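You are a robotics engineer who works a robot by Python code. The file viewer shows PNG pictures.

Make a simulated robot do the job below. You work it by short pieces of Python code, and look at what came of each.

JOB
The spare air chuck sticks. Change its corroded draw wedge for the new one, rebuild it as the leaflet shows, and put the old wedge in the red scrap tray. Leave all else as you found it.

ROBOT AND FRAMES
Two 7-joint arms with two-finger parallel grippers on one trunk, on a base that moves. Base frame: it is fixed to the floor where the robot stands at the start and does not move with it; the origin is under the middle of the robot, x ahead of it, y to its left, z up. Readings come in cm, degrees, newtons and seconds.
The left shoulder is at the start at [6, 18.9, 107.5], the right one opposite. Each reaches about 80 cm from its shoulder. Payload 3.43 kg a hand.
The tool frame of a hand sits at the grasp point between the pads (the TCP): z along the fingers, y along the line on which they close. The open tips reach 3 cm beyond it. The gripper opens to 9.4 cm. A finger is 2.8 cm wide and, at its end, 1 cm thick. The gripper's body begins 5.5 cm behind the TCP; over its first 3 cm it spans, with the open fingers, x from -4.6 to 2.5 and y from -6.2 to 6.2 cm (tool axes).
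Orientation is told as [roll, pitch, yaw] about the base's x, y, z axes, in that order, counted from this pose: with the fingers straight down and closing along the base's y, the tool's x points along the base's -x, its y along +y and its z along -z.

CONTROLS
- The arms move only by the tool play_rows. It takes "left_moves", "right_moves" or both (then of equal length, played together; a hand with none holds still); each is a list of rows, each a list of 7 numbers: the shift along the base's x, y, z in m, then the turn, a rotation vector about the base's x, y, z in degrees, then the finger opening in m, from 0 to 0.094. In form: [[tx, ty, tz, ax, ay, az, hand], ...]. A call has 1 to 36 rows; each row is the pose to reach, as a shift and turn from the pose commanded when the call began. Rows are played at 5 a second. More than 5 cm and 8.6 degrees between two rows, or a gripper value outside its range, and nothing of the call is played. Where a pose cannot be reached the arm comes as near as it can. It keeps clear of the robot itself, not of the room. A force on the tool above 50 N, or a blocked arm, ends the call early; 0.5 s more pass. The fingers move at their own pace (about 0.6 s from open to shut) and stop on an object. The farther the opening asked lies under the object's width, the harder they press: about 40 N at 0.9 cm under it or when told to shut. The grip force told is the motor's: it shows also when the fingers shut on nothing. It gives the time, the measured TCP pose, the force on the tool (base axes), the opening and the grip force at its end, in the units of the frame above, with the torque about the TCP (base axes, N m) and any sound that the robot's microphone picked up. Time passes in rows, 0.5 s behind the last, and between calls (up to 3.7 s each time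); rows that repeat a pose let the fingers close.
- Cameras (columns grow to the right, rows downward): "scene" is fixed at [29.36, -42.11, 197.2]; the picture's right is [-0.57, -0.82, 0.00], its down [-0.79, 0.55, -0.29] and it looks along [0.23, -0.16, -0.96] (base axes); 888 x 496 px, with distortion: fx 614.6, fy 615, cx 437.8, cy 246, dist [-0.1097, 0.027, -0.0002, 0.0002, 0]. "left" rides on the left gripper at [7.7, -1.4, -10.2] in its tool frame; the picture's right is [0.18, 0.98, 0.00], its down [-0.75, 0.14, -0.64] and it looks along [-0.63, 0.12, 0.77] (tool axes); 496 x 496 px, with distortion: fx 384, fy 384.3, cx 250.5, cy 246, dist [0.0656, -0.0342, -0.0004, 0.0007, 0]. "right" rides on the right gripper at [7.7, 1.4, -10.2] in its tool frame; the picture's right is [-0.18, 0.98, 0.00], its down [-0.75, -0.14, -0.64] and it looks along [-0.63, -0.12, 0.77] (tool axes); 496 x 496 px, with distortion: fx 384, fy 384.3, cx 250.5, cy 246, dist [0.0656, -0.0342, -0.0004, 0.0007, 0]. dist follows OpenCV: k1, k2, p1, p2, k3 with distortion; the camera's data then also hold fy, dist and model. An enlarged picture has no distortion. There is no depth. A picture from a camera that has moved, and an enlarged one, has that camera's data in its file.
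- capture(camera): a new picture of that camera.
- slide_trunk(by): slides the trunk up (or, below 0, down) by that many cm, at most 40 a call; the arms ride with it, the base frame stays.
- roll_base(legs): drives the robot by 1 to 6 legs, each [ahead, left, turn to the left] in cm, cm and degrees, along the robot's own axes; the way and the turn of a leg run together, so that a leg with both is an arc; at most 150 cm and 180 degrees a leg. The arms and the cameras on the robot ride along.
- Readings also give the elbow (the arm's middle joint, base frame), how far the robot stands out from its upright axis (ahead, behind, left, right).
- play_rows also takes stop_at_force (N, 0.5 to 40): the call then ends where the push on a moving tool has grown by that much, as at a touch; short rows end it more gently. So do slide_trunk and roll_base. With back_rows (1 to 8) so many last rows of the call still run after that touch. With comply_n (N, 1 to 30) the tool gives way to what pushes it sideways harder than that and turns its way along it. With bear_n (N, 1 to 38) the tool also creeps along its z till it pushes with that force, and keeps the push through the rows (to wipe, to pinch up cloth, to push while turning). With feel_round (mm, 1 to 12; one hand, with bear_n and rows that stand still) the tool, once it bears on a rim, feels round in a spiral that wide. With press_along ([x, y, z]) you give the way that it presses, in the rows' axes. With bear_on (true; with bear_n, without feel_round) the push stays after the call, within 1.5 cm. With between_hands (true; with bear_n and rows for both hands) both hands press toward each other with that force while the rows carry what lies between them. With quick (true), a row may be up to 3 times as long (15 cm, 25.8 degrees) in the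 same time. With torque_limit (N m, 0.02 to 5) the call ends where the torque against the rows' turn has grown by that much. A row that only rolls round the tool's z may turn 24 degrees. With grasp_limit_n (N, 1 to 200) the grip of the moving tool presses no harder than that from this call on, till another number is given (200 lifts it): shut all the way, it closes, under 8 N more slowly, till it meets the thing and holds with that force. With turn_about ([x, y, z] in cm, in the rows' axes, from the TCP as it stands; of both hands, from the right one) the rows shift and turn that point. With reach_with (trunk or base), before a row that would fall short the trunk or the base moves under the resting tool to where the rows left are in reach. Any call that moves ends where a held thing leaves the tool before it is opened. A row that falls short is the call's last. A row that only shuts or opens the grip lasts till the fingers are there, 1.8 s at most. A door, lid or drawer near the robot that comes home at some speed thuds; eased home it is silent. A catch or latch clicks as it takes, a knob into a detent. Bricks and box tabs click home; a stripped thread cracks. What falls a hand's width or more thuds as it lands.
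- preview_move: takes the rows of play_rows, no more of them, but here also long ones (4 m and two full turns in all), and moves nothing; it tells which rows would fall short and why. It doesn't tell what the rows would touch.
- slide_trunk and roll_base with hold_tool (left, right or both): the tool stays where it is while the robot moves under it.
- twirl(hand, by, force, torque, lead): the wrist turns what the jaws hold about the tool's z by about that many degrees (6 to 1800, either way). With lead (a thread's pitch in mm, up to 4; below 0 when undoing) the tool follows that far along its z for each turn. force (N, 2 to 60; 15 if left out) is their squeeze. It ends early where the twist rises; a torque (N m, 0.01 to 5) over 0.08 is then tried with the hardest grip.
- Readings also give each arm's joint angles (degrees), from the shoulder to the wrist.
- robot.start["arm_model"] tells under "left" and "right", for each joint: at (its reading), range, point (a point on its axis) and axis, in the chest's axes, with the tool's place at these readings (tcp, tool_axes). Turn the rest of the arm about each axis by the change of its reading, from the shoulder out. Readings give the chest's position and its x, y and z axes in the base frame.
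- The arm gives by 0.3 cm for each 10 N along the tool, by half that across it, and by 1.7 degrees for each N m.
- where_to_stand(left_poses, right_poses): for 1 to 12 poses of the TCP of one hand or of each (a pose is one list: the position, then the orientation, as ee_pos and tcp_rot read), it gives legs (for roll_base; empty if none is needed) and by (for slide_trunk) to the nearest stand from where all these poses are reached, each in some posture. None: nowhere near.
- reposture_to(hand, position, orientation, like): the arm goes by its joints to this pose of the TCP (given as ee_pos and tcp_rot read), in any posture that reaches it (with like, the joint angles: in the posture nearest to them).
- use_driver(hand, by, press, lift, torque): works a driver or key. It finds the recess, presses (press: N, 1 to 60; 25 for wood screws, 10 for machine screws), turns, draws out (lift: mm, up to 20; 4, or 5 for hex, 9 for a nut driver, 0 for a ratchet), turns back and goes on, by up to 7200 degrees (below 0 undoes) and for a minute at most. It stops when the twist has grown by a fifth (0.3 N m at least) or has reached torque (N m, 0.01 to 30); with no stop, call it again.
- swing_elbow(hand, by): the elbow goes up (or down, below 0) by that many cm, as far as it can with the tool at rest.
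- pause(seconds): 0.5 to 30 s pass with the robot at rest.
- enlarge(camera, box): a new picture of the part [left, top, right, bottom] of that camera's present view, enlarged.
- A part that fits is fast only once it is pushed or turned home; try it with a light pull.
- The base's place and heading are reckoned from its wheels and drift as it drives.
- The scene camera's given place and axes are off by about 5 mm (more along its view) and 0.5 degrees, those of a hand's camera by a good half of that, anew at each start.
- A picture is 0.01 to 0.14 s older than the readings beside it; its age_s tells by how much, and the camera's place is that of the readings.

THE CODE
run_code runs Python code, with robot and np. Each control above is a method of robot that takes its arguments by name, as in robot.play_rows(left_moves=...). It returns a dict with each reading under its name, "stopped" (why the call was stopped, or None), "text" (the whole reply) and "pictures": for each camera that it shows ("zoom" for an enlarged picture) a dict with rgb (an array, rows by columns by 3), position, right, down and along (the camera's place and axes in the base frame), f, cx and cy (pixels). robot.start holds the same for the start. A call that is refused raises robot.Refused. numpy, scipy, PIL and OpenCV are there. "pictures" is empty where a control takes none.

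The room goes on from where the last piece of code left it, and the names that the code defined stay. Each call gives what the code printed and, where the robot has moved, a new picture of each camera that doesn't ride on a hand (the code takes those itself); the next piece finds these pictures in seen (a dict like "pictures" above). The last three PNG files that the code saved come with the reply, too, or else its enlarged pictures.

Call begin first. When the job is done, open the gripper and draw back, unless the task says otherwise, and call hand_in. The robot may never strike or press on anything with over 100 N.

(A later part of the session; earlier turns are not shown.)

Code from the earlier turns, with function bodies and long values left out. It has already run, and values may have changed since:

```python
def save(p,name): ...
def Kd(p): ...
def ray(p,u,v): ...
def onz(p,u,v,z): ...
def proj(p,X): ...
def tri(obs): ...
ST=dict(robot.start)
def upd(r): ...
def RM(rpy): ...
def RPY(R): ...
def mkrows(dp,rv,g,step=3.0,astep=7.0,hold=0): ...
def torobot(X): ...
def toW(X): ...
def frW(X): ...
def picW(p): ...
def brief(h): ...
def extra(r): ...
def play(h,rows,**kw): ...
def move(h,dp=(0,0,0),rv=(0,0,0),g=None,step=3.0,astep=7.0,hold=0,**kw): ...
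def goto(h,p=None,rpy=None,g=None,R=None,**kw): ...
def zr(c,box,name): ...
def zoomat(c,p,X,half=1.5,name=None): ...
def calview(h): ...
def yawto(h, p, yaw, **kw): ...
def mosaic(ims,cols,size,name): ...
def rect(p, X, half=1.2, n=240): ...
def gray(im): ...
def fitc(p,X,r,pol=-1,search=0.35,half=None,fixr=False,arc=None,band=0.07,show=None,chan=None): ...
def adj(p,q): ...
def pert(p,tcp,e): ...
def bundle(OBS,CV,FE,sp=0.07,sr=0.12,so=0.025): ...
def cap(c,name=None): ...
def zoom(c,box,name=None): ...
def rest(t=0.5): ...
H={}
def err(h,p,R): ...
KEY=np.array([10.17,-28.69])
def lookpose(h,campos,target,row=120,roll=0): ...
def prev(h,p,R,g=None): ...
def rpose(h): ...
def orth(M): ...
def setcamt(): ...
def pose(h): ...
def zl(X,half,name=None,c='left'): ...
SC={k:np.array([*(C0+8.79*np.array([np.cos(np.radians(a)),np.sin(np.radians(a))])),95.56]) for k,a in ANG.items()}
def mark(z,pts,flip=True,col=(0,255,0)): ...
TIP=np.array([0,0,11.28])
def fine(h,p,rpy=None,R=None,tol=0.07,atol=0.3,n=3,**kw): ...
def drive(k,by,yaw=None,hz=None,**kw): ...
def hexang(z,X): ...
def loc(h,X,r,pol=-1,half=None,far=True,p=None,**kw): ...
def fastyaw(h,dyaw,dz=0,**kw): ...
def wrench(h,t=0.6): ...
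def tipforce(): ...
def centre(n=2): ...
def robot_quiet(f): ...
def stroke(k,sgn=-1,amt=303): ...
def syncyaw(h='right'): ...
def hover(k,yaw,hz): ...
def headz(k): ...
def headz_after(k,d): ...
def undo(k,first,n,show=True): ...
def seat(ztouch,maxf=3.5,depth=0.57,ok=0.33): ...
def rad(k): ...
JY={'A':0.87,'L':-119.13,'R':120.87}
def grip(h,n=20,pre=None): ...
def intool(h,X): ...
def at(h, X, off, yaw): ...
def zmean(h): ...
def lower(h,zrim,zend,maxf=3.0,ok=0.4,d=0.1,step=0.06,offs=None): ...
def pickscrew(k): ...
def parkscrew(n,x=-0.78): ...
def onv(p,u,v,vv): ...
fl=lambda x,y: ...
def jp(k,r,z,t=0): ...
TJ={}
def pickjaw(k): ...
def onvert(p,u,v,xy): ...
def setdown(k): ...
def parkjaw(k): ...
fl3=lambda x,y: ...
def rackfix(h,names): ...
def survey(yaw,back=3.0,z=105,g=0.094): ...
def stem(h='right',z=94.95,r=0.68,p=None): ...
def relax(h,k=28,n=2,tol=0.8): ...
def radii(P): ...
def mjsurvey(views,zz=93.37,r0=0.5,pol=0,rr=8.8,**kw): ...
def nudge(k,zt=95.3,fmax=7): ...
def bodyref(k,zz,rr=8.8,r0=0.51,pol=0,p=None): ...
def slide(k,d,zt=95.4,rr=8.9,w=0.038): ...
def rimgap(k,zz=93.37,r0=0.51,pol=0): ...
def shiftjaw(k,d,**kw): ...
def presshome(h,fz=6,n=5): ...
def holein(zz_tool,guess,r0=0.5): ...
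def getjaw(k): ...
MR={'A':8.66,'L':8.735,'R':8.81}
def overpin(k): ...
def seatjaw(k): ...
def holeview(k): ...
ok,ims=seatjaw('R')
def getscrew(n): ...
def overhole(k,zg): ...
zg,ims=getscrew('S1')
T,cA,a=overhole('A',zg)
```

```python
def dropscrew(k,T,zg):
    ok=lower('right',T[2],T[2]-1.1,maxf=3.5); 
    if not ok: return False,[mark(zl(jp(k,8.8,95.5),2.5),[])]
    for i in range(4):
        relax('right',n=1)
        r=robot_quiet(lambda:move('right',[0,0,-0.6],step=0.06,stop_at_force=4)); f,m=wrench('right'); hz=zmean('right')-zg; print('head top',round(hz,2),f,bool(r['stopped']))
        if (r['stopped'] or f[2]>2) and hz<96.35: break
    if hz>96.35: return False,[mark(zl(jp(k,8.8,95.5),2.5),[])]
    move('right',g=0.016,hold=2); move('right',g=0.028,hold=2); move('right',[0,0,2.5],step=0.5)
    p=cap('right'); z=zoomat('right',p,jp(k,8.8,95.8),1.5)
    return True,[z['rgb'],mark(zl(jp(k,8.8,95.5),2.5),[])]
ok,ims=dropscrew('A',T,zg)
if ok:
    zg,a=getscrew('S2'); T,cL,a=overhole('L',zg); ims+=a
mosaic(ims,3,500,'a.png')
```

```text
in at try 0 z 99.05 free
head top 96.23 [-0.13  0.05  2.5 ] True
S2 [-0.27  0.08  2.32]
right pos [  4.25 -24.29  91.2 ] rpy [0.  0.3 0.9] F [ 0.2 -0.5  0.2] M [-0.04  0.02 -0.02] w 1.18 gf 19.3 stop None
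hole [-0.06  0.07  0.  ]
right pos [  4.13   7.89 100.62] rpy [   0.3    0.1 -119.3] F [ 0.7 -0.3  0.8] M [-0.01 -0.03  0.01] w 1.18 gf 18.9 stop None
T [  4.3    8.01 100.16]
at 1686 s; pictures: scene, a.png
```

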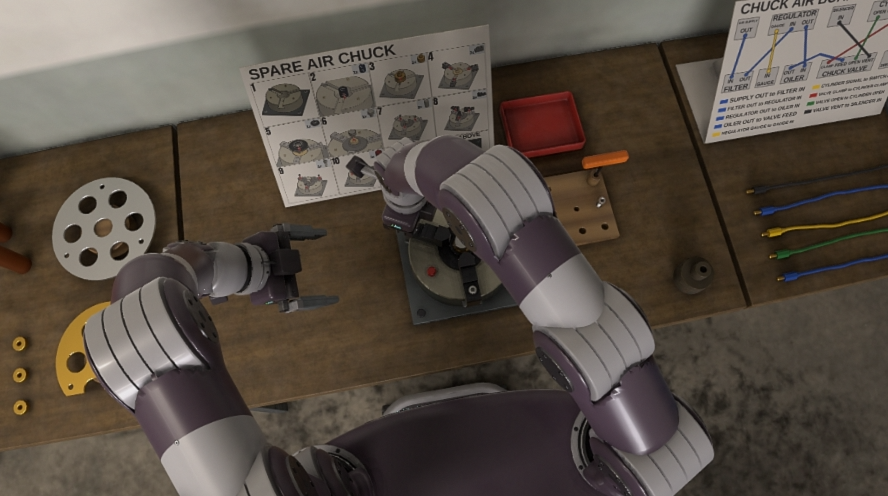

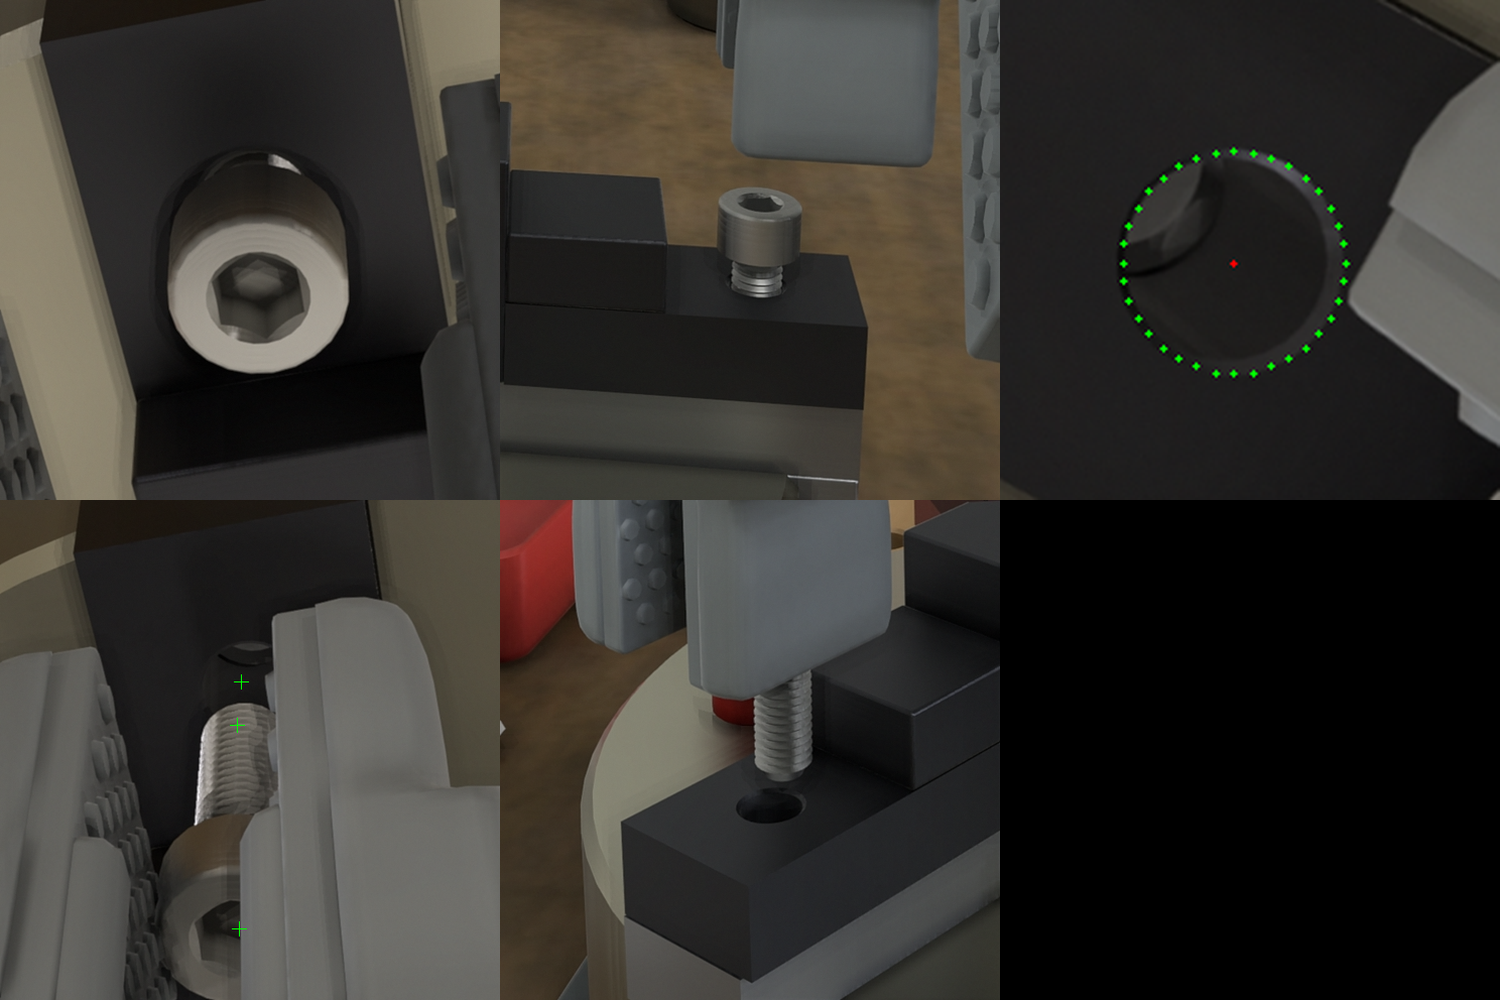

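```python
move('right',[0.13,0.17,0],hold=1); brief('right')
ok,ims=dropscrew('L',T,zg)
if ok:
    zg,a=getscrew('S3'); T,cR,a=overhole('R',zg); ims+=a
mosaic(ims,3,500,'a.png')
```

```text
right pos [  4.26   8.23 100.64] rpy [   0.1    0.1 -119.2] F [ 0.3 -0.7 -0.2] M [ 0.03  0.01 -0.02] w 1.18 gf 19.7 stop None
rim at 100.11
in at try 1 z 98.98 free
head top 96.32 [ 2.36 -2.34  0.3 ] False
head top 96.12 [ 1.45 -1.54 -1.4 ] True
S3 [-0.11 -0.08  2.32]
right pos [  4.39 -28.9   91.27] rpy [0.1 0.  1.2] F [-0.1 -0.5  0.4] M [0.02 0.02 0.02] w 1.24 gf 18.0 stop None
hole [0.07 0.   0.  ]
right pos [  4.74  -8.51 100.7 ] rpy [ -0.1  -0.  120.8] F [ 0.9 -0.  -1.1] M [-0.    0.05 -0.04] w 1.24 gf 17.9 stop None
T [  4.72  -8.54 100.26]
at 1735 s; pictures: scene, a.png
```

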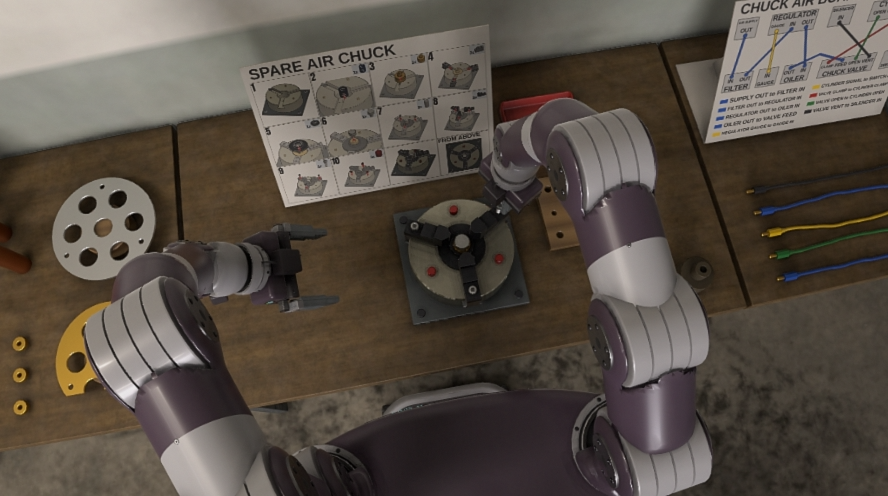

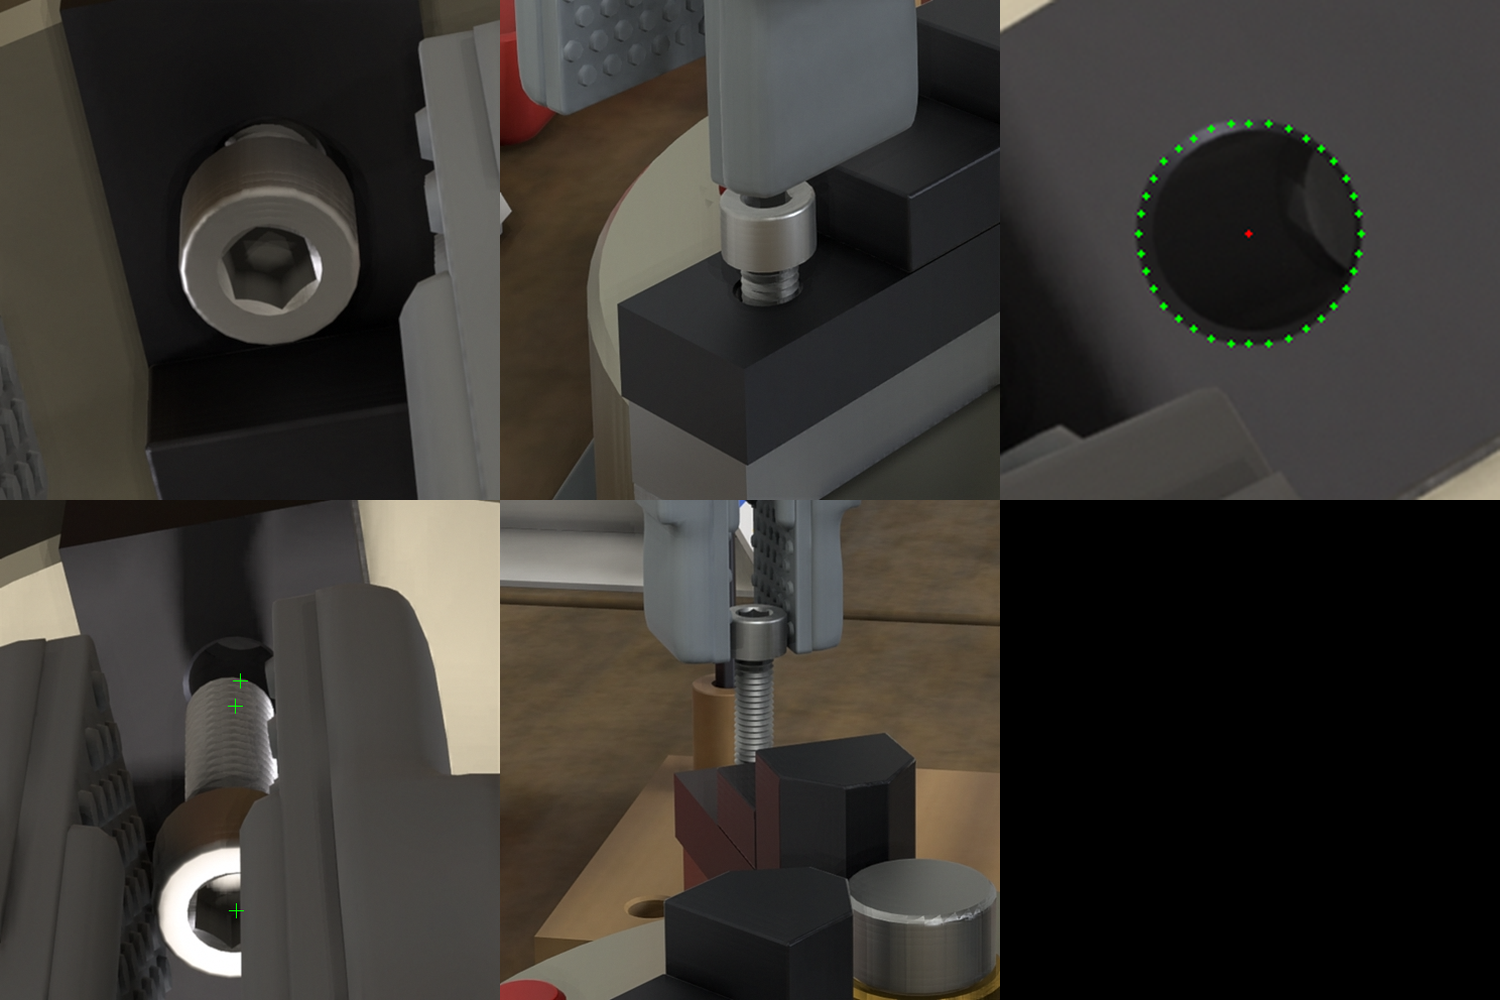

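```python
ok,ims=dropscrew('R',T,zg)
def socket(k,hz):
    syncyaw(); R=RM([0,0,JY[k]]); P=jp(k,8.8,104.5)-rad(k)*3.6-R[:,1]*1.4
    move('right',[0,0,max(0,104.5-rpose('right')[0][2])]); yawto('right',P,JY[k],g=0.07); rest()
    p=cap('right'); z=zoomat('right',p,jp(k,8.8,hz),1.2)
    c,a,im=hexang(z,jp(k,8.8,hz)); print(k,c,a); return c,a,im,z
SK={}
if ok:
    for k in 'RAL':
        SK[k]=socket(k,96.19); ims.append(SK[k][2])
mosaic(ims,3,450,'a.png')
```

```text
in at try 0 z 99.15 free
head top 96.23 [ 0.38 -1.58 -0.4 ] False
head top 96.24 [ 0.03 -2.28  0.1 ] True
R [ 4.29 -8.01 96.19] 16.0
A [-8.96 -0.34 96.19] 31.0
L [ 4.07  7.19 96.19] 36.0
at 1762 s; pictures: scene, a.png
```

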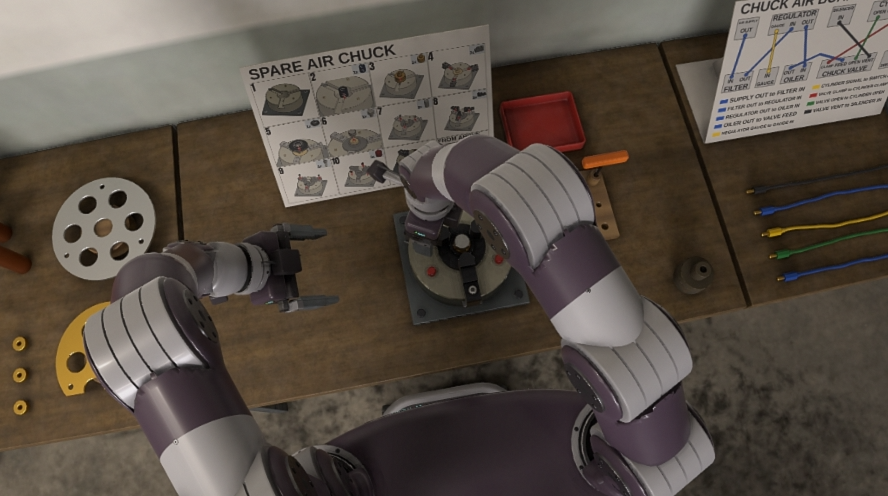

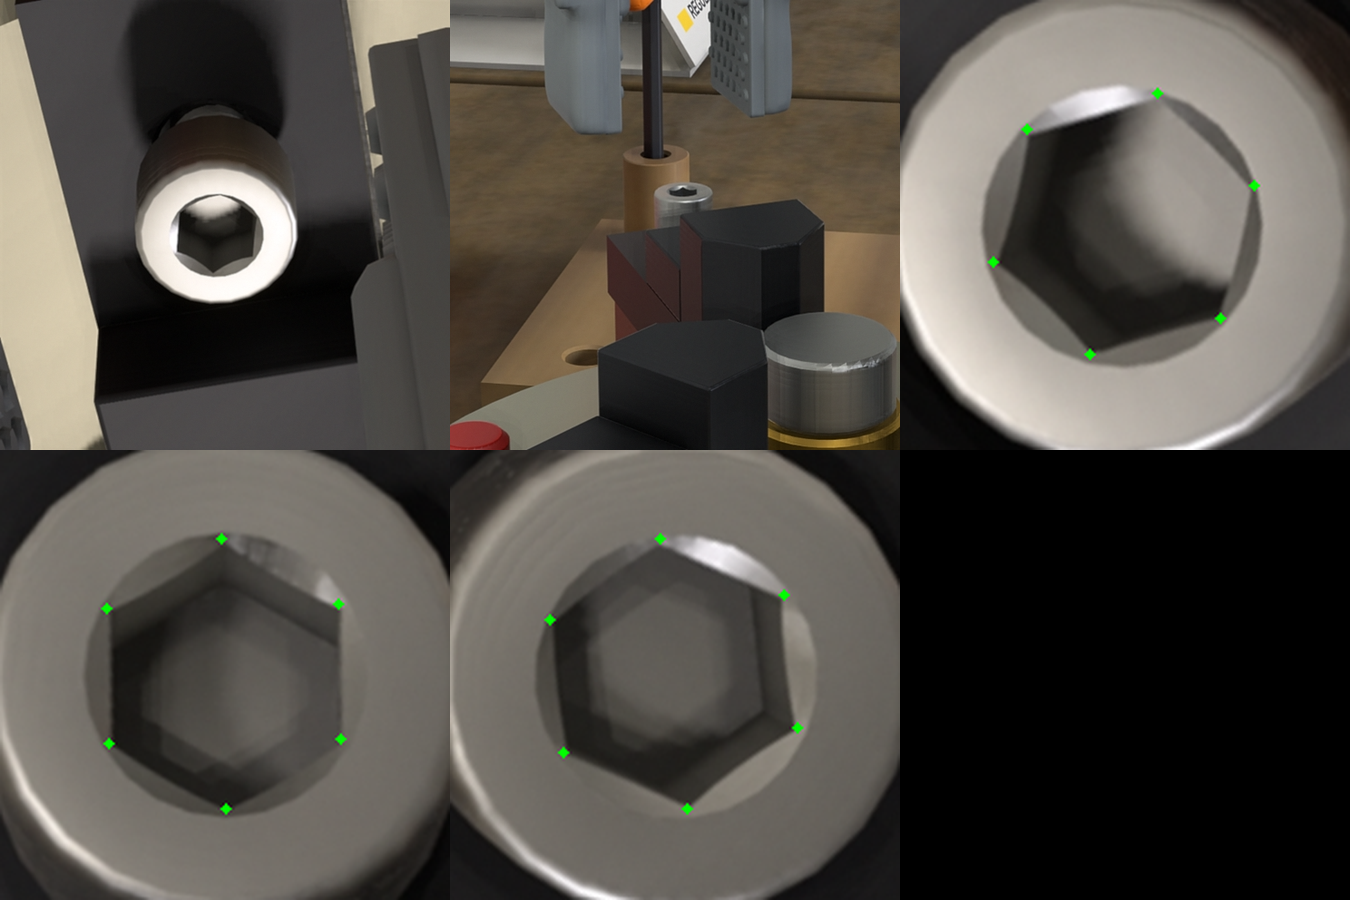

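```python
syncyaw(); move('right',[0,0,max(0,105-rpose('right')[0][2])])
yawto('right',[*KEY,105],90.8,g=0.045); fine('right',[*KEY,102],[0,0,90.8])
p=cap('right'); z=zoomat('right',p,[*KEY,97],6); ims=[rect(z,[*KEY,97.5],5,500)]
mosaic(ims,1,500,'a.png'); brief('right')
```

```text
right pos [ 10.2  -28.56 102.07] rpy [ 0.1 -0.  90.8] F [0.1 0.6 0.6] M [0.01 0.   0.  ] w 4.48 gf 0.0 stop None
at 1773 s; pictures: scene, a.png
```

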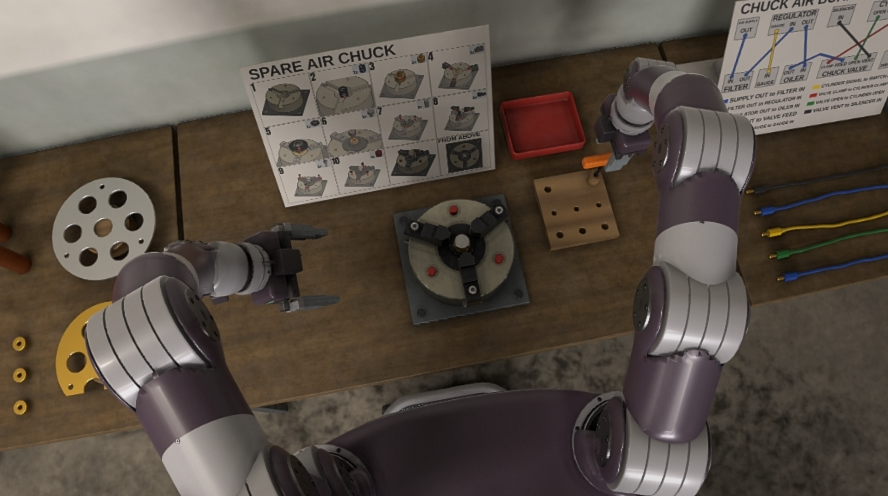

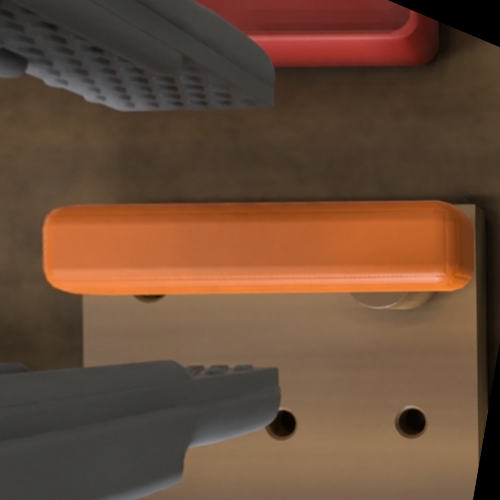

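```python
K2=KEY+[0.06,0.06]
r=goto('right',[*K2,97.3],[0,0,90.8],step=0.5,stop_at_force=5); assert not r['stopped']; fine('right',[*K2,97.15],[0,0,90.8])
grip('right',200,pre=0.028); KEYPOSE2=pose('right')
r=move('right',[0,0,5],step=0.3,stop_at_force=8); assert not r['stopped']; move('right',[0,0,8.5],step=2)
pL,RL=lookpose('left',[-10,37,108],[-2,0,97],150); goto('left',pL,R=RL)
for k in 'ALR': SC[k]=np.r_[SK[k][0][:2],95.56]
SC['A'][1]=-0.42
ims=[]
for yaw in (91,1,-89):
    yawto('right',[*SC['A'][:2],110.6 if yaw==91 else 108.6],yaw); fine('right',[*SC['A'][:2],108.4],[0,0,yaw]); brief('right')
    t,R=pose('right'); z=zl(SC['A']+[0,0,1],2.5)
    ims.append(mark(z,[SC['A']+[0,0,0.63],t+R@TIP]))
mosaic(ims,3,496,'a.png')
```

```text
right pos [ 10.29 -28.75  96.97] rpy [ 0.2 -0.  90.6] F [-0.1 -0.4  0.7] M [-0.02  0.02  0.  ] w 2.15 gf 40.1 stop None
right pos [ -8.88  -0.47 108.38] rpy [ 0.   0.2 90.9] F [ 0.4 -0.2 -1.6] M [ 0.03  0.01 -0.02] w 2.15 gf 40.2 stop None
right pos [ -9.2   -0.47 108.28] rpy [-0.1 -0.   1.1] F [-0.1 -0.  -0.4] M [0.01 0.   0.  ] w 2.15 gf 39.6 stop None
right pos [ -8.99  -0.38 108.41] rpy [ -0.1  -0.2 -88.7] F [-0.3 -0.3 -1. ] M [ 0.01  0.02 -0.01] w 2.15 gf 39.8 stop None
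at 1801 s; pictures: scene, a.png
```

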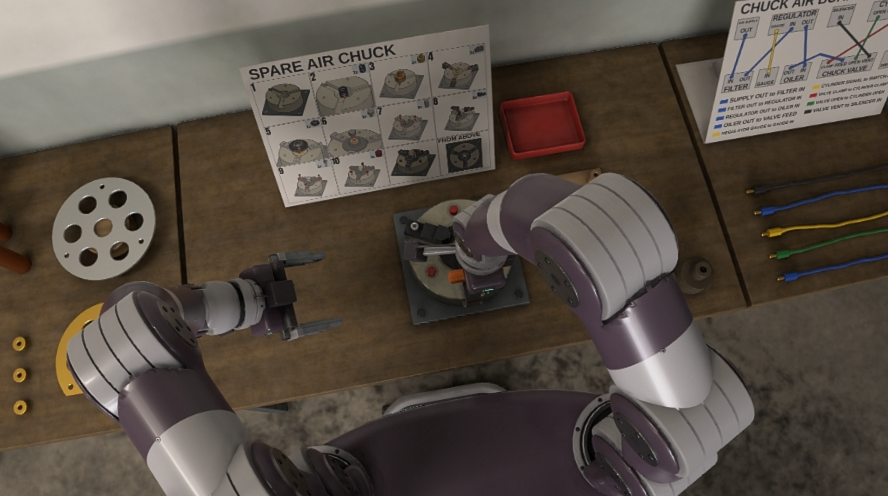

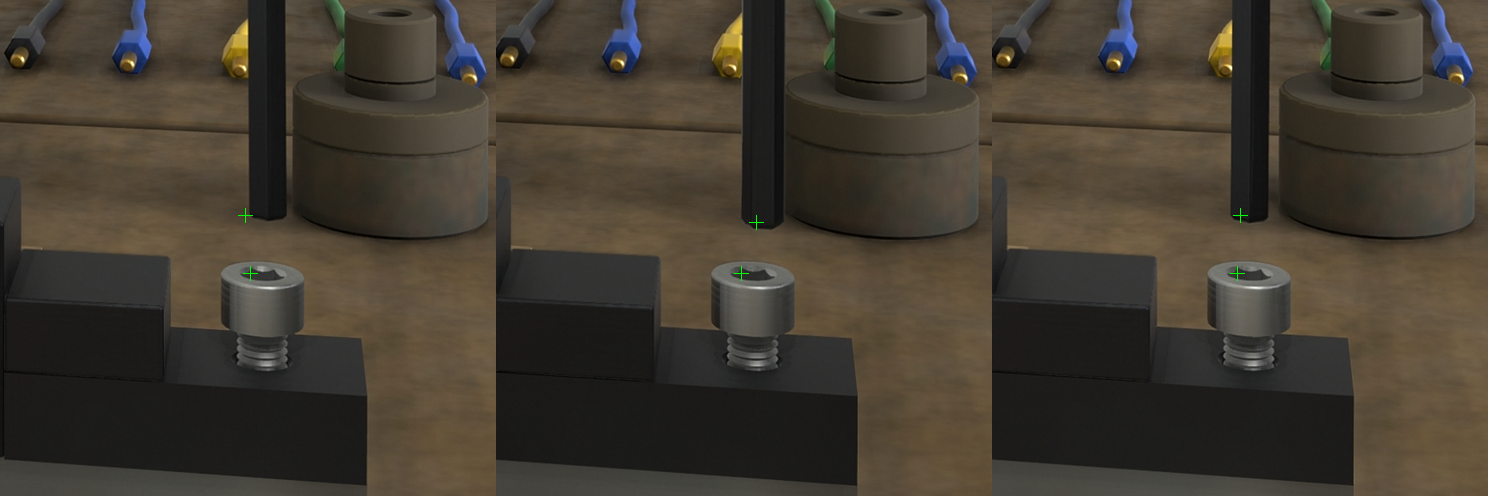

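```python
HZ={k:96.19 for k in 'ALR'}
def hover2(k,yaw):
    syncyaw(); t,R=rpose('right')
    if np.hypot(*(t[:2]-SC[k][:2]))>1:
        move('right',[0,0,110.9-t[2]]); yawto('right',[*SC[k][:2],110.9],yaw)
    yawto('right',[*SC[k][:2],HZ[k]+11.28+0.8],yaw)
    fine('right',[*SC[k][:2],HZ[k]+11.28+0.4],[0,0,yaw])
hover2('A',181); brief('right'); print(ST['right_joint angles'])
ims=[mark(zl(SC['A']+[0,0,1],2.5),[])[130:430,100:400]]
s=seat(HZ['A']+11.28); print(s); print(centre(2)); brief('right')
if s[0] is not None:
    for i in range(3):
        r=fastyaw('right',-101,astep=12,bear_n=4,torque_limit=0.4); brief('right')
        ims.append(mark(zl(SC['A']+[0,0,1],2.5),[])[130:430,100:400])
        if r['stopped']: break
mosaic(ims,4,330,'a.png')
```

```text
right pos [ -8.97  -0.36 107.83] rpy [   0.3   -0.1 -179. ] F [0.1 0.4 0.2] M [-0.03 -0.    0.  ] w 2.15 gf 39.8 stop None
[-25.0, 17.0, 31.8, 113.5, -0.6, 17.8, -155.9]
(0, 106.96, array([0., 0., 0.]))
[-0.09 -0.23]
right pos [ -8.94  -0.36 106.98] rpy [   0.3    0.  -179.1] F [ 0.1 -0.2  2.5] M [-0.03  0.01  0.01] w 2.15 gf 39.5 stop None
right pos [ -8.84  -0.39 106.9 ] rpy [ 0.1  0.3 80. ] F [ 1.6 -1.7  1.6] M [-0.16 -0.04 -0.02] w 2.15 gf 39.7 stop None
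right pos [ -8.96  -0.42 106.92] rpy [ -0.   -0.2 -21.3] F [ 0.4 -2.   2.3] M [-0.18 -0.04  0.04] w 2.15 gf 40.1 stop None
right pos [ -8.97  -0.51 106.86] rpy [   0.1   -0.2 -122.1] F [-0.3 -2.2  3.3] M [-0.22  0.01  0.06] w 2.15 gf 40.2 stop None
at 1824 s; pictures: scene, a.png
```

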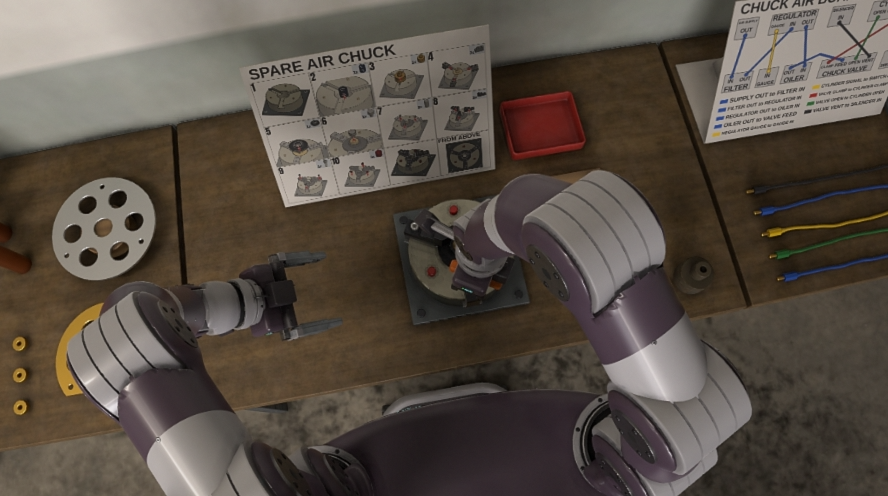

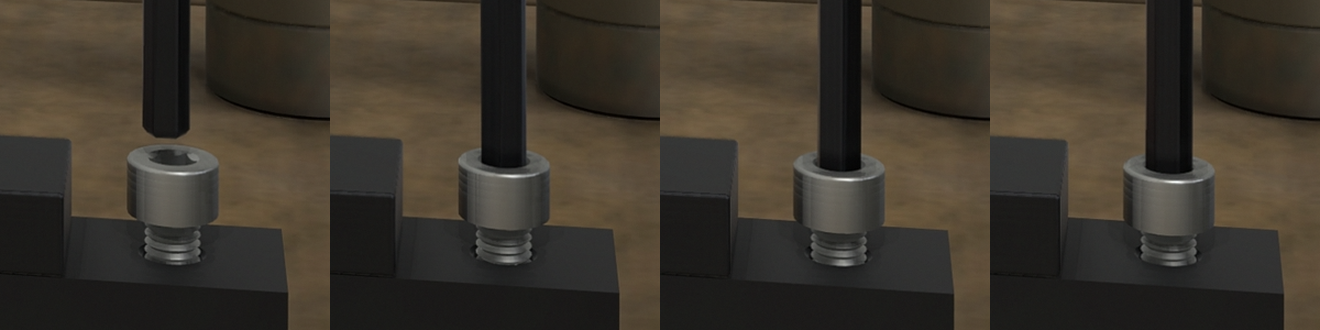

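```python
def back_and_seat(k,amt=303):
    centre(2); HZ[k]=max(95.56,HZ[k])
    move('right',[0,0,HZ[k]+11.28+0.45-zmean('right')],step=0.3)
    fastyaw('right',amt,astep=22)
    im=mark(zl(SC[k]+[0,0,1],2.5),[])[130:430,100:400]
    s=seat(HZ[k]+11.28); print(k,round(HZ[k],2),s)
    return s[0] is not None,im
def rundown(k,n,ims):
    for i in range(n):
        ok,im=back_and_seat(k); ims.append(im)
        if not ok: return False
        centre(1)
        r=fastyaw('right',-303,astep=12,bear_n=4,torque_limit=0.25)
        print('   z',round(zmean('right'),2),'Mz',ST['right_moment'][2])
        if r['stopped']: brief('right'); return False
        HZ[k]-=0.104
    return True
HZ['A']=96.07; ims=[]
rundown('A',4,ims); ims.append(mark(zl(SC['A']+[0,0,1],2.5),[])[130:430,100:400])
mosaic(ims,5,300,'a.png')
```

```text
A 96.07 (1, 106.89, array([0. , 0.1, 0. ]))
   z 106.74 Mz 0.02
A 95.97 (0, 106.82, array([0., 0., 0.]))
   z 106.72 Mz -0.01
A 95.86 (0, 106.77, array([0., 0., 0.]))
   z 106.6 Mz 0.03
A 95.76 (1, 106.6, array([0. , 0.1, 0. ]))
   z 106.45 Mz 0.01
at 1897 s; pictures: scene, a.png
```

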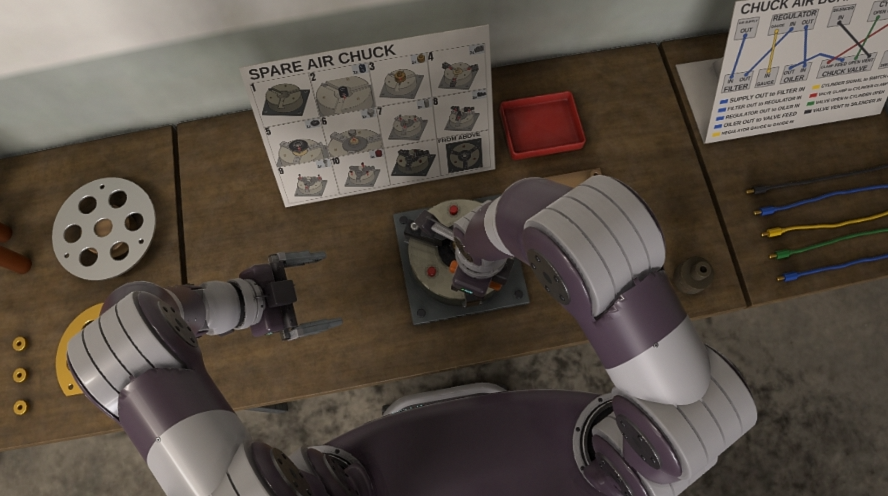

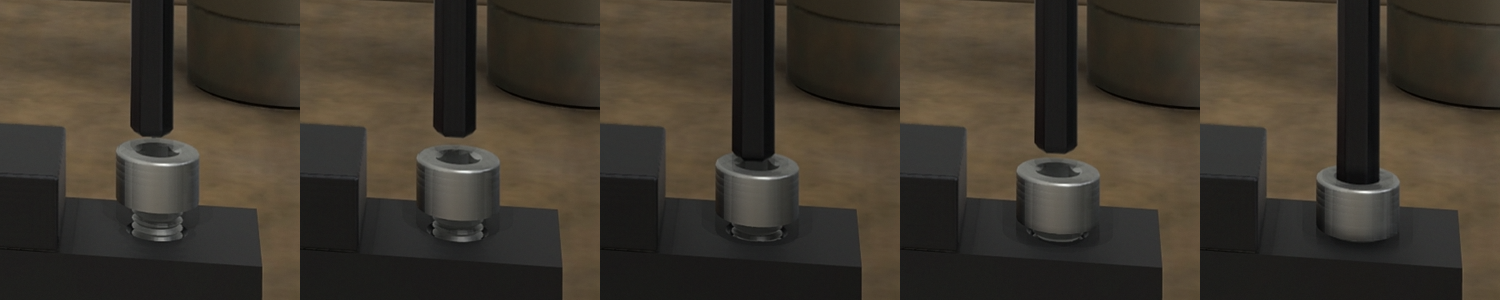

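```python
def back_and_seat(k,amt=303):
    centre(2); HZ[k]=max(95.56,HZ[k])
    move('right',[0,0,HZ[k]+11.28+0.55-zmean('right')],step=0.3)
    dz=HZ[k]+11.28+0.5-zmean('right')
    if dz>0.08: move('right',[0,0,dz])
    fastyaw('right',amt,astep=22)
    im=mark(zl(SC[k]+[0,0,1],2.5),[])[130:430,100:400]
    s=seat(HZ[k]+11.28); print(k,round(HZ[k],2),s)
    return s[0] is not None,im
def finalturn(k,room=303):
    y0=syncyaw(); done=0
    while done<room-1:
        a=min(101,room-done)
        r=robot_quiet(lambda:fastyaw('right',-a,astep=3,bear_n=5,torque_limit=0.15))
        done=y0-syncyaw(); f,m=wrench('right'); print('  turned',round(done),'Mz',round(m[2],2),'z',round(zmean('right'),2),r['stopped'])
        if r['stopped']: return True,done
    return False,done
ok,im=back_and_seat('A'); ims=[im]
if ok:
    centre(1); tight,done=finalturn('A')
    ims.append(mark(zl(SC['A']+[0,0,1],2.5),[])[130:430,100:400])
mosaic(ims,2,400,'a.png')
```

```text
A 95.65 (0, 106.48, array([0., 0., 0.]))
  turned 101 Mz 0.01 z 106.47 None
  turned 202 Mz 0.0 z 106.3 None
  turned 303 Mz 0.07 z 106.36 None
at 1932 s; pictures: scene, a.png
```

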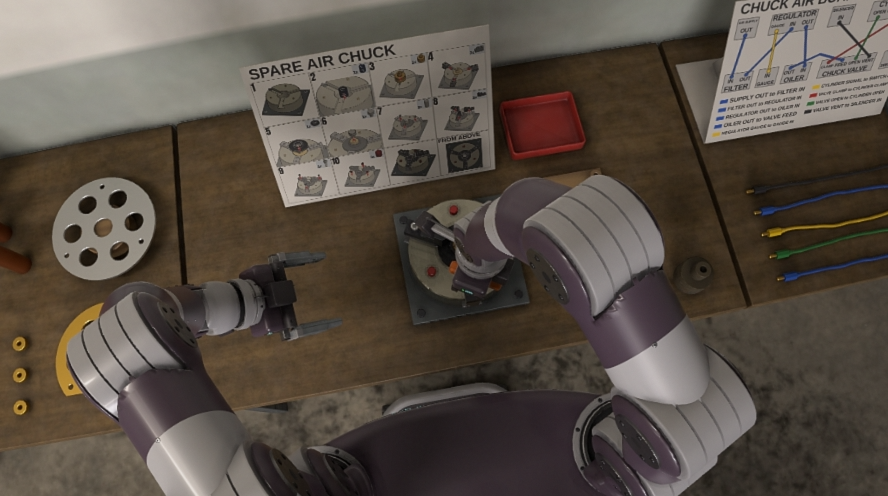

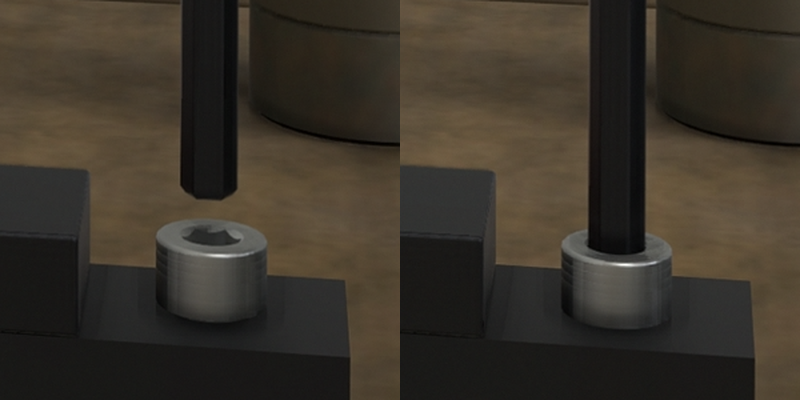

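```python
def snug(k,target=0.4,step=4,maxdeg=120):
    y0=syncyaw(); log=[]
    for i in range(int(maxdeg/step)):
        r=fastyaw('right',-step,astep=1.5); f,m=wrench('right'); log.append((round(y0-syncyaw()),round(float(m[2]),2)))
        if m[2]>target or r['stopped']: break
    print(log); return m[2]>target
HZ['A']=95.56
ok,im=back_and_seat('A',183)
if ok:
    centre(1); move('right',[0,0,-0.1]); print(snug('A'))
zl(SC['A']+[0,0,1],2.5,'a.png'); brief('right')
```

```text
A 95.56 (0, 106.34, array([0., 0., 0.]))
[(4, 0.05), (8, 0.07), (12, 0.13), (16, 0.13), (20, 0.16), (24, 0.19), (28, 0.19), (32, 0.23), (36, 0.22), (39, 0.28), (43, 0.28), (47, 0.26), (51, 0.29), (56, 0.27), (59, 0.3), (64, 0.32), (67, 0.36), (72, 0.34), (76, 0.36), (80, 0.39), (84, 0.45)]
True
right pos [ -8.97  -0.33 106.3 ] rpy [ -0.    0.2 -22.9] F [ 1.1 -0.3  3.2] M [ 0.02 -0.01  0.45] w 2.15 gf 40.2 stop None
at 1974 s; pictures: scene, a.png
```

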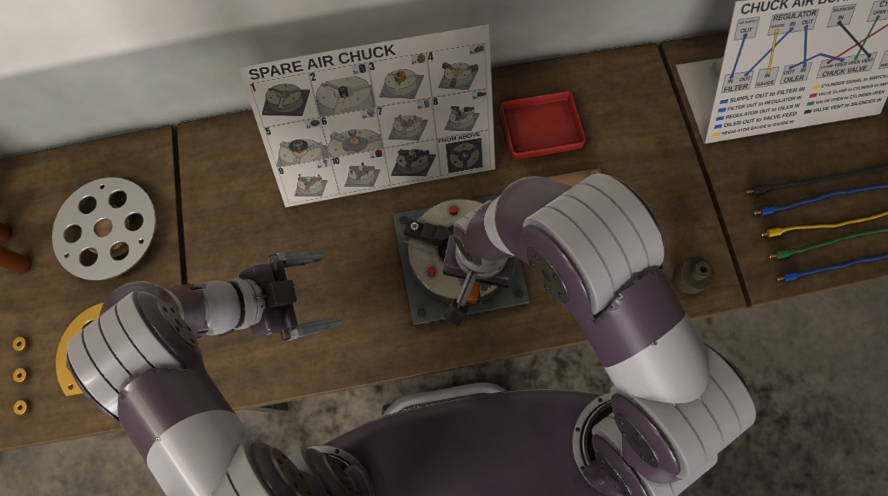

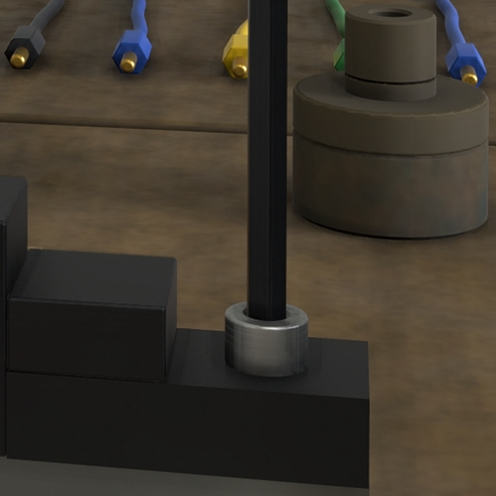

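```python
LOG=[]
def extra(r):
    keys=('clock','left_','right_','trunk travel','robot x','stands out','chest ','left joints','right joints')
    for l in r['text'].split('\n'):
        if not l.startswith(keys):
            print('  >>',l)
            if 'changed by as much as was asked' not in l: LOG.append((r.get('clock'),l))
def leave():
    fastyaw('right',2.5,astep=1.5); centre(1); move('right',[0,0,1.5],step=0.3)
leave()
def screwin(k,yaw):
    hover2(k,yaw); print(ST['right_joint angles'])
    ims=[mark(zl(SC[k]+[0,0,1],2.5),[])[130:430,100:400]]
    s=seat(HZ[k]+11.28); print(s)
    if s[0] is None: return False,ims
    centre(2)
    r=fastyaw('right',-303,astep=12,bear_n=4,torque_limit=0.25); print('   z',round(zmean('right'),2))
    if r['stopped']: return False,ims
    HZ[k]=96.07
    ok=rundown(k,4,ims); ims.append(mark(zl(SC[k]+[0,0,1],2.5),[])[130:430,100:400])
    return ok,ims
ok,ims=screwin('L',186); mosaic(ims,6,250,'a.png'); print(ok,LOG)
```

```text
[-26.6, 38.1, 23.4, 78.9, 0.2, 39.9, -159.7]
(1, 107.01, array([0. , 0.1, 0. ]))
   z 106.87
L 96.07 (0, 106.84, array([0., 0., 0.]))
   z 106.79 Mz 0.04
L 95.97 (0, 106.75, array([0., 0., 0.]))
   z 106.7 Mz 0.03
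L 95.86 (0, 106.72, array([0., 0., 0.]))
   z 106.55 Mz 0.01
L 95.76 (2, 106.61, array([ 0. , -0.1,  0. ]))
   z 106.38 Mz 0.02
True []
at 2081 s; pictures: scene, a.png
```

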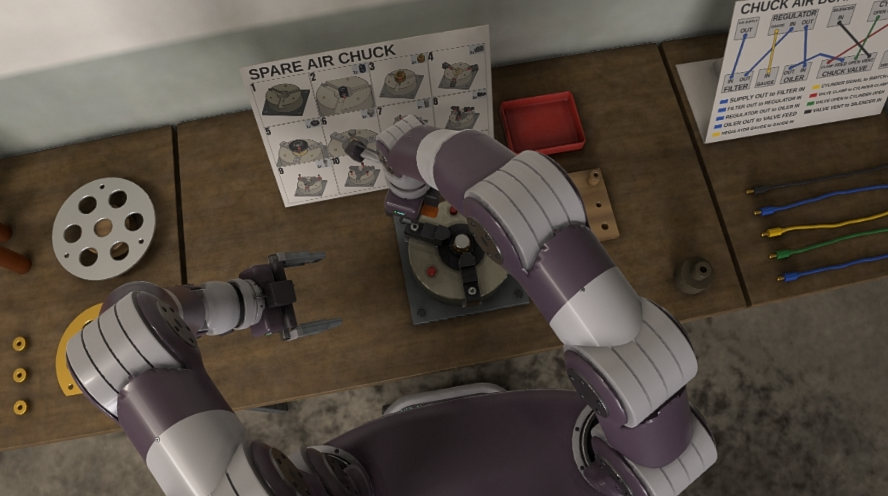

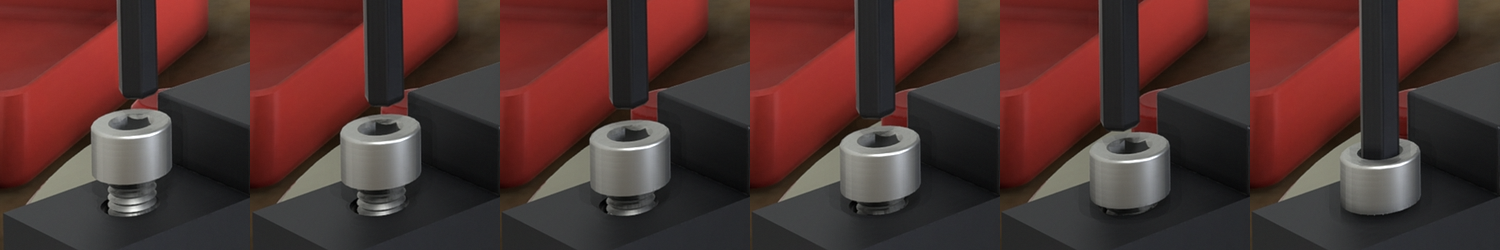

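```python
def finish(k):
    ok,im=back_and_seat(k)
    if not ok: return False
    centre(1); tight,done=finalturn(k); HZ[k]=95.56
    if done>180:
        back=60*int((done-1)//60)+3 if done<300 else 183
        back=min(back,183)
        ok,im=back_and_seat(k,back)
        if not ok: return False
        centre(1); move('right',[0,0,-0.1])
    return snug(k,maxdeg=160)
ok=finish('L'); print(ok,LOG); zl(SC['L']+[0,0,1],2.5,'a.png'); brief('right')
```

```text
L 95.65 (0, 106.42, array([0., 0., 0.]))
  turned 101 Mz -0.04 z 106.49 None
  turned 202 Mz 0.0 z 106.38 None
  turned 303 Mz 0.01 z 106.28 None
L 95.56 (1, 106.4, array([0. , 0.1, 0. ]))
[(4, 0.07), (8, 0.08), (12, 0.08), (16, 0.12), (20, 0.13), (24, 0.15), (28, 0.18), (32, 0.21), (36, 0.2), (40, 0.16), (44, 0.13), (48, 0.3), (51, 0.25), (55, 0.35), (60, 0.34), (64, 0.25), (68, 0.35), (71, 0.39), (75, 0.39), (80, 0.41)]
True []
right pos [  4.09   7.39 106.35] rpy [ -0.5  -0.2 -13.6] F [1.  0.1 3.9] M [-0.01 -0.01  0.41] w 2.15 gf 40.0 stop None
at 2164 s; pictures: scene, a.png
```

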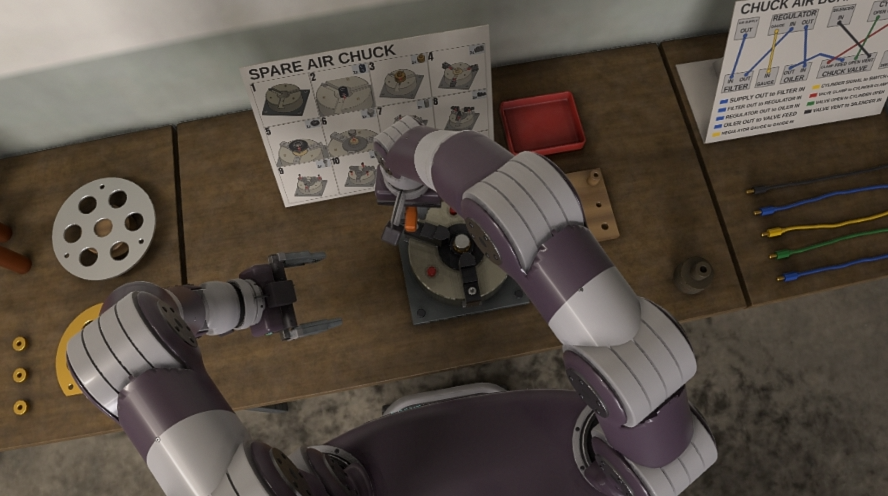

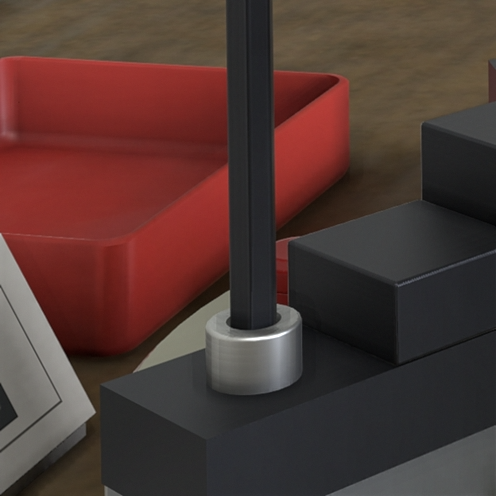

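```python
leave(); hover2('R',100)
pL,RL=lookpose('left',[-4,36,119],[2,-4,97],150); goto('left',pL,R=RL); brief('left')
ok,ims=screwin('R',166); mosaic(ims,6,250,'a.png'); print(ok,LOG)
```

```text
left pos [ -2.21  23.63 115.42] rpy [  7.5 -34.8 -94.2] F [-0.   0.8 -0.1] M [ 0.01 -0.03 -0.01] w 9.37 gf 0.0 stop None
[-7.5, 28.5, 31.4, 86.0, 0.2, 34.2, -159.3]
(0, 107.04, array([0., 0., 0.]))
   z 106.88
R 96.07 (0, 106.88, array([0., 0., 0.]))
   z 106.73 Mz -0.02
R 95.97 (0, 106.85, array([0., 0., 0.]))
   z 106.69 Mz 0.01
R 95.86 (0, 106.72, array([0., 0., 0.]))
   z 106.56 Mz -0.02
R 95.76 (1, 106.51, array([0. , 0.1, 0. ]))
   z 106.41 Mz 0.01
True []
at 2271 s; pictures: scene, a.png
```

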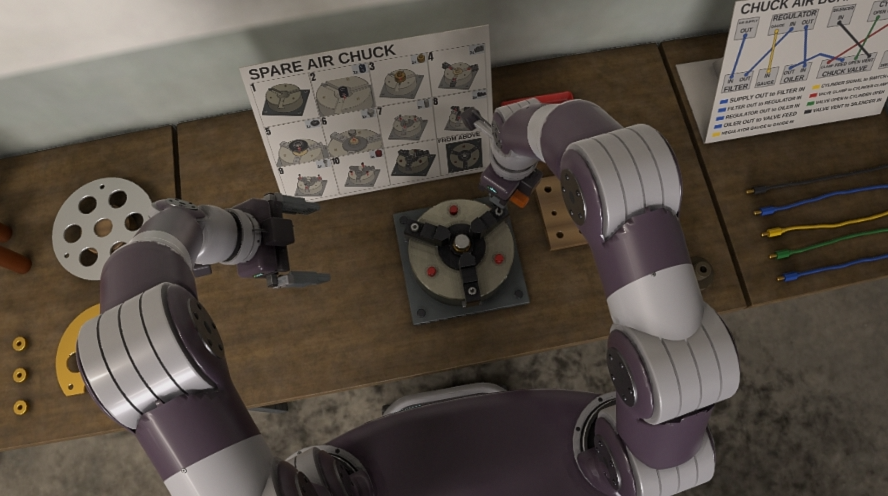

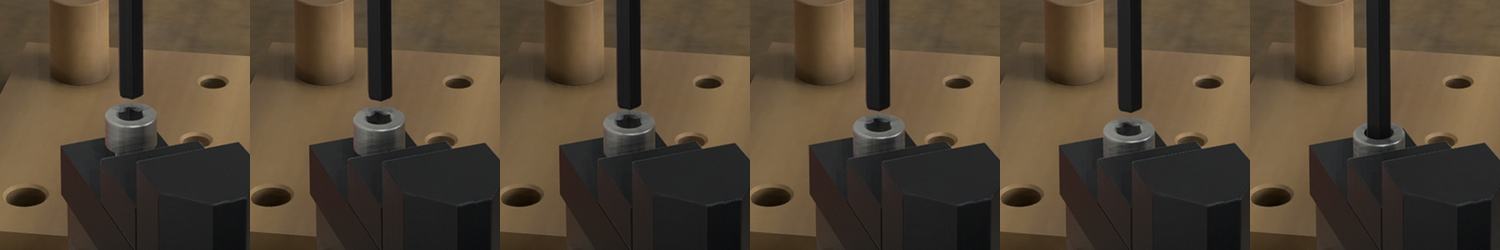

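```python
ok=finish('R'); print(ok,LOG); zl(SC['R']+[0,0,1],2.5,'a.png'); brief('right')
```

```text
R 95.65 (0, 106.48, array([0., 0., 0.]))
  turned 101 Mz -0.01 z 106.4 None
  turned 202 Mz 0.02 z 106.31 None
  turned 303 Mz 0.1 z 106.34 None
R 95.56 (0, 106.36, array([0., 0., 0.]))
[(4, 0.1), (8, 0.11), (12, 0.1), (16, 0.11), (19, 0.12), (24, 0.18), (27, 0.21), (31, 0.15), (35, 0.23), (40, 0.22), (43, 0.19), (47, 0.21), (51, 0.29), (55, 0.29), (59, 0.34), (63, 0.28), (67, 0.36), (71, 0.35), (75, 0.46)]
True []
right pos [  4.22  -7.83 106.32] rpy [ -0.2   0.2 -28.9] F [-0.7 -1.7  3.2] M [-0.03 -0.07  0.46] w 2.15 gf 40.0 stop None
at 2350 s; pictures: scene, a.png
```

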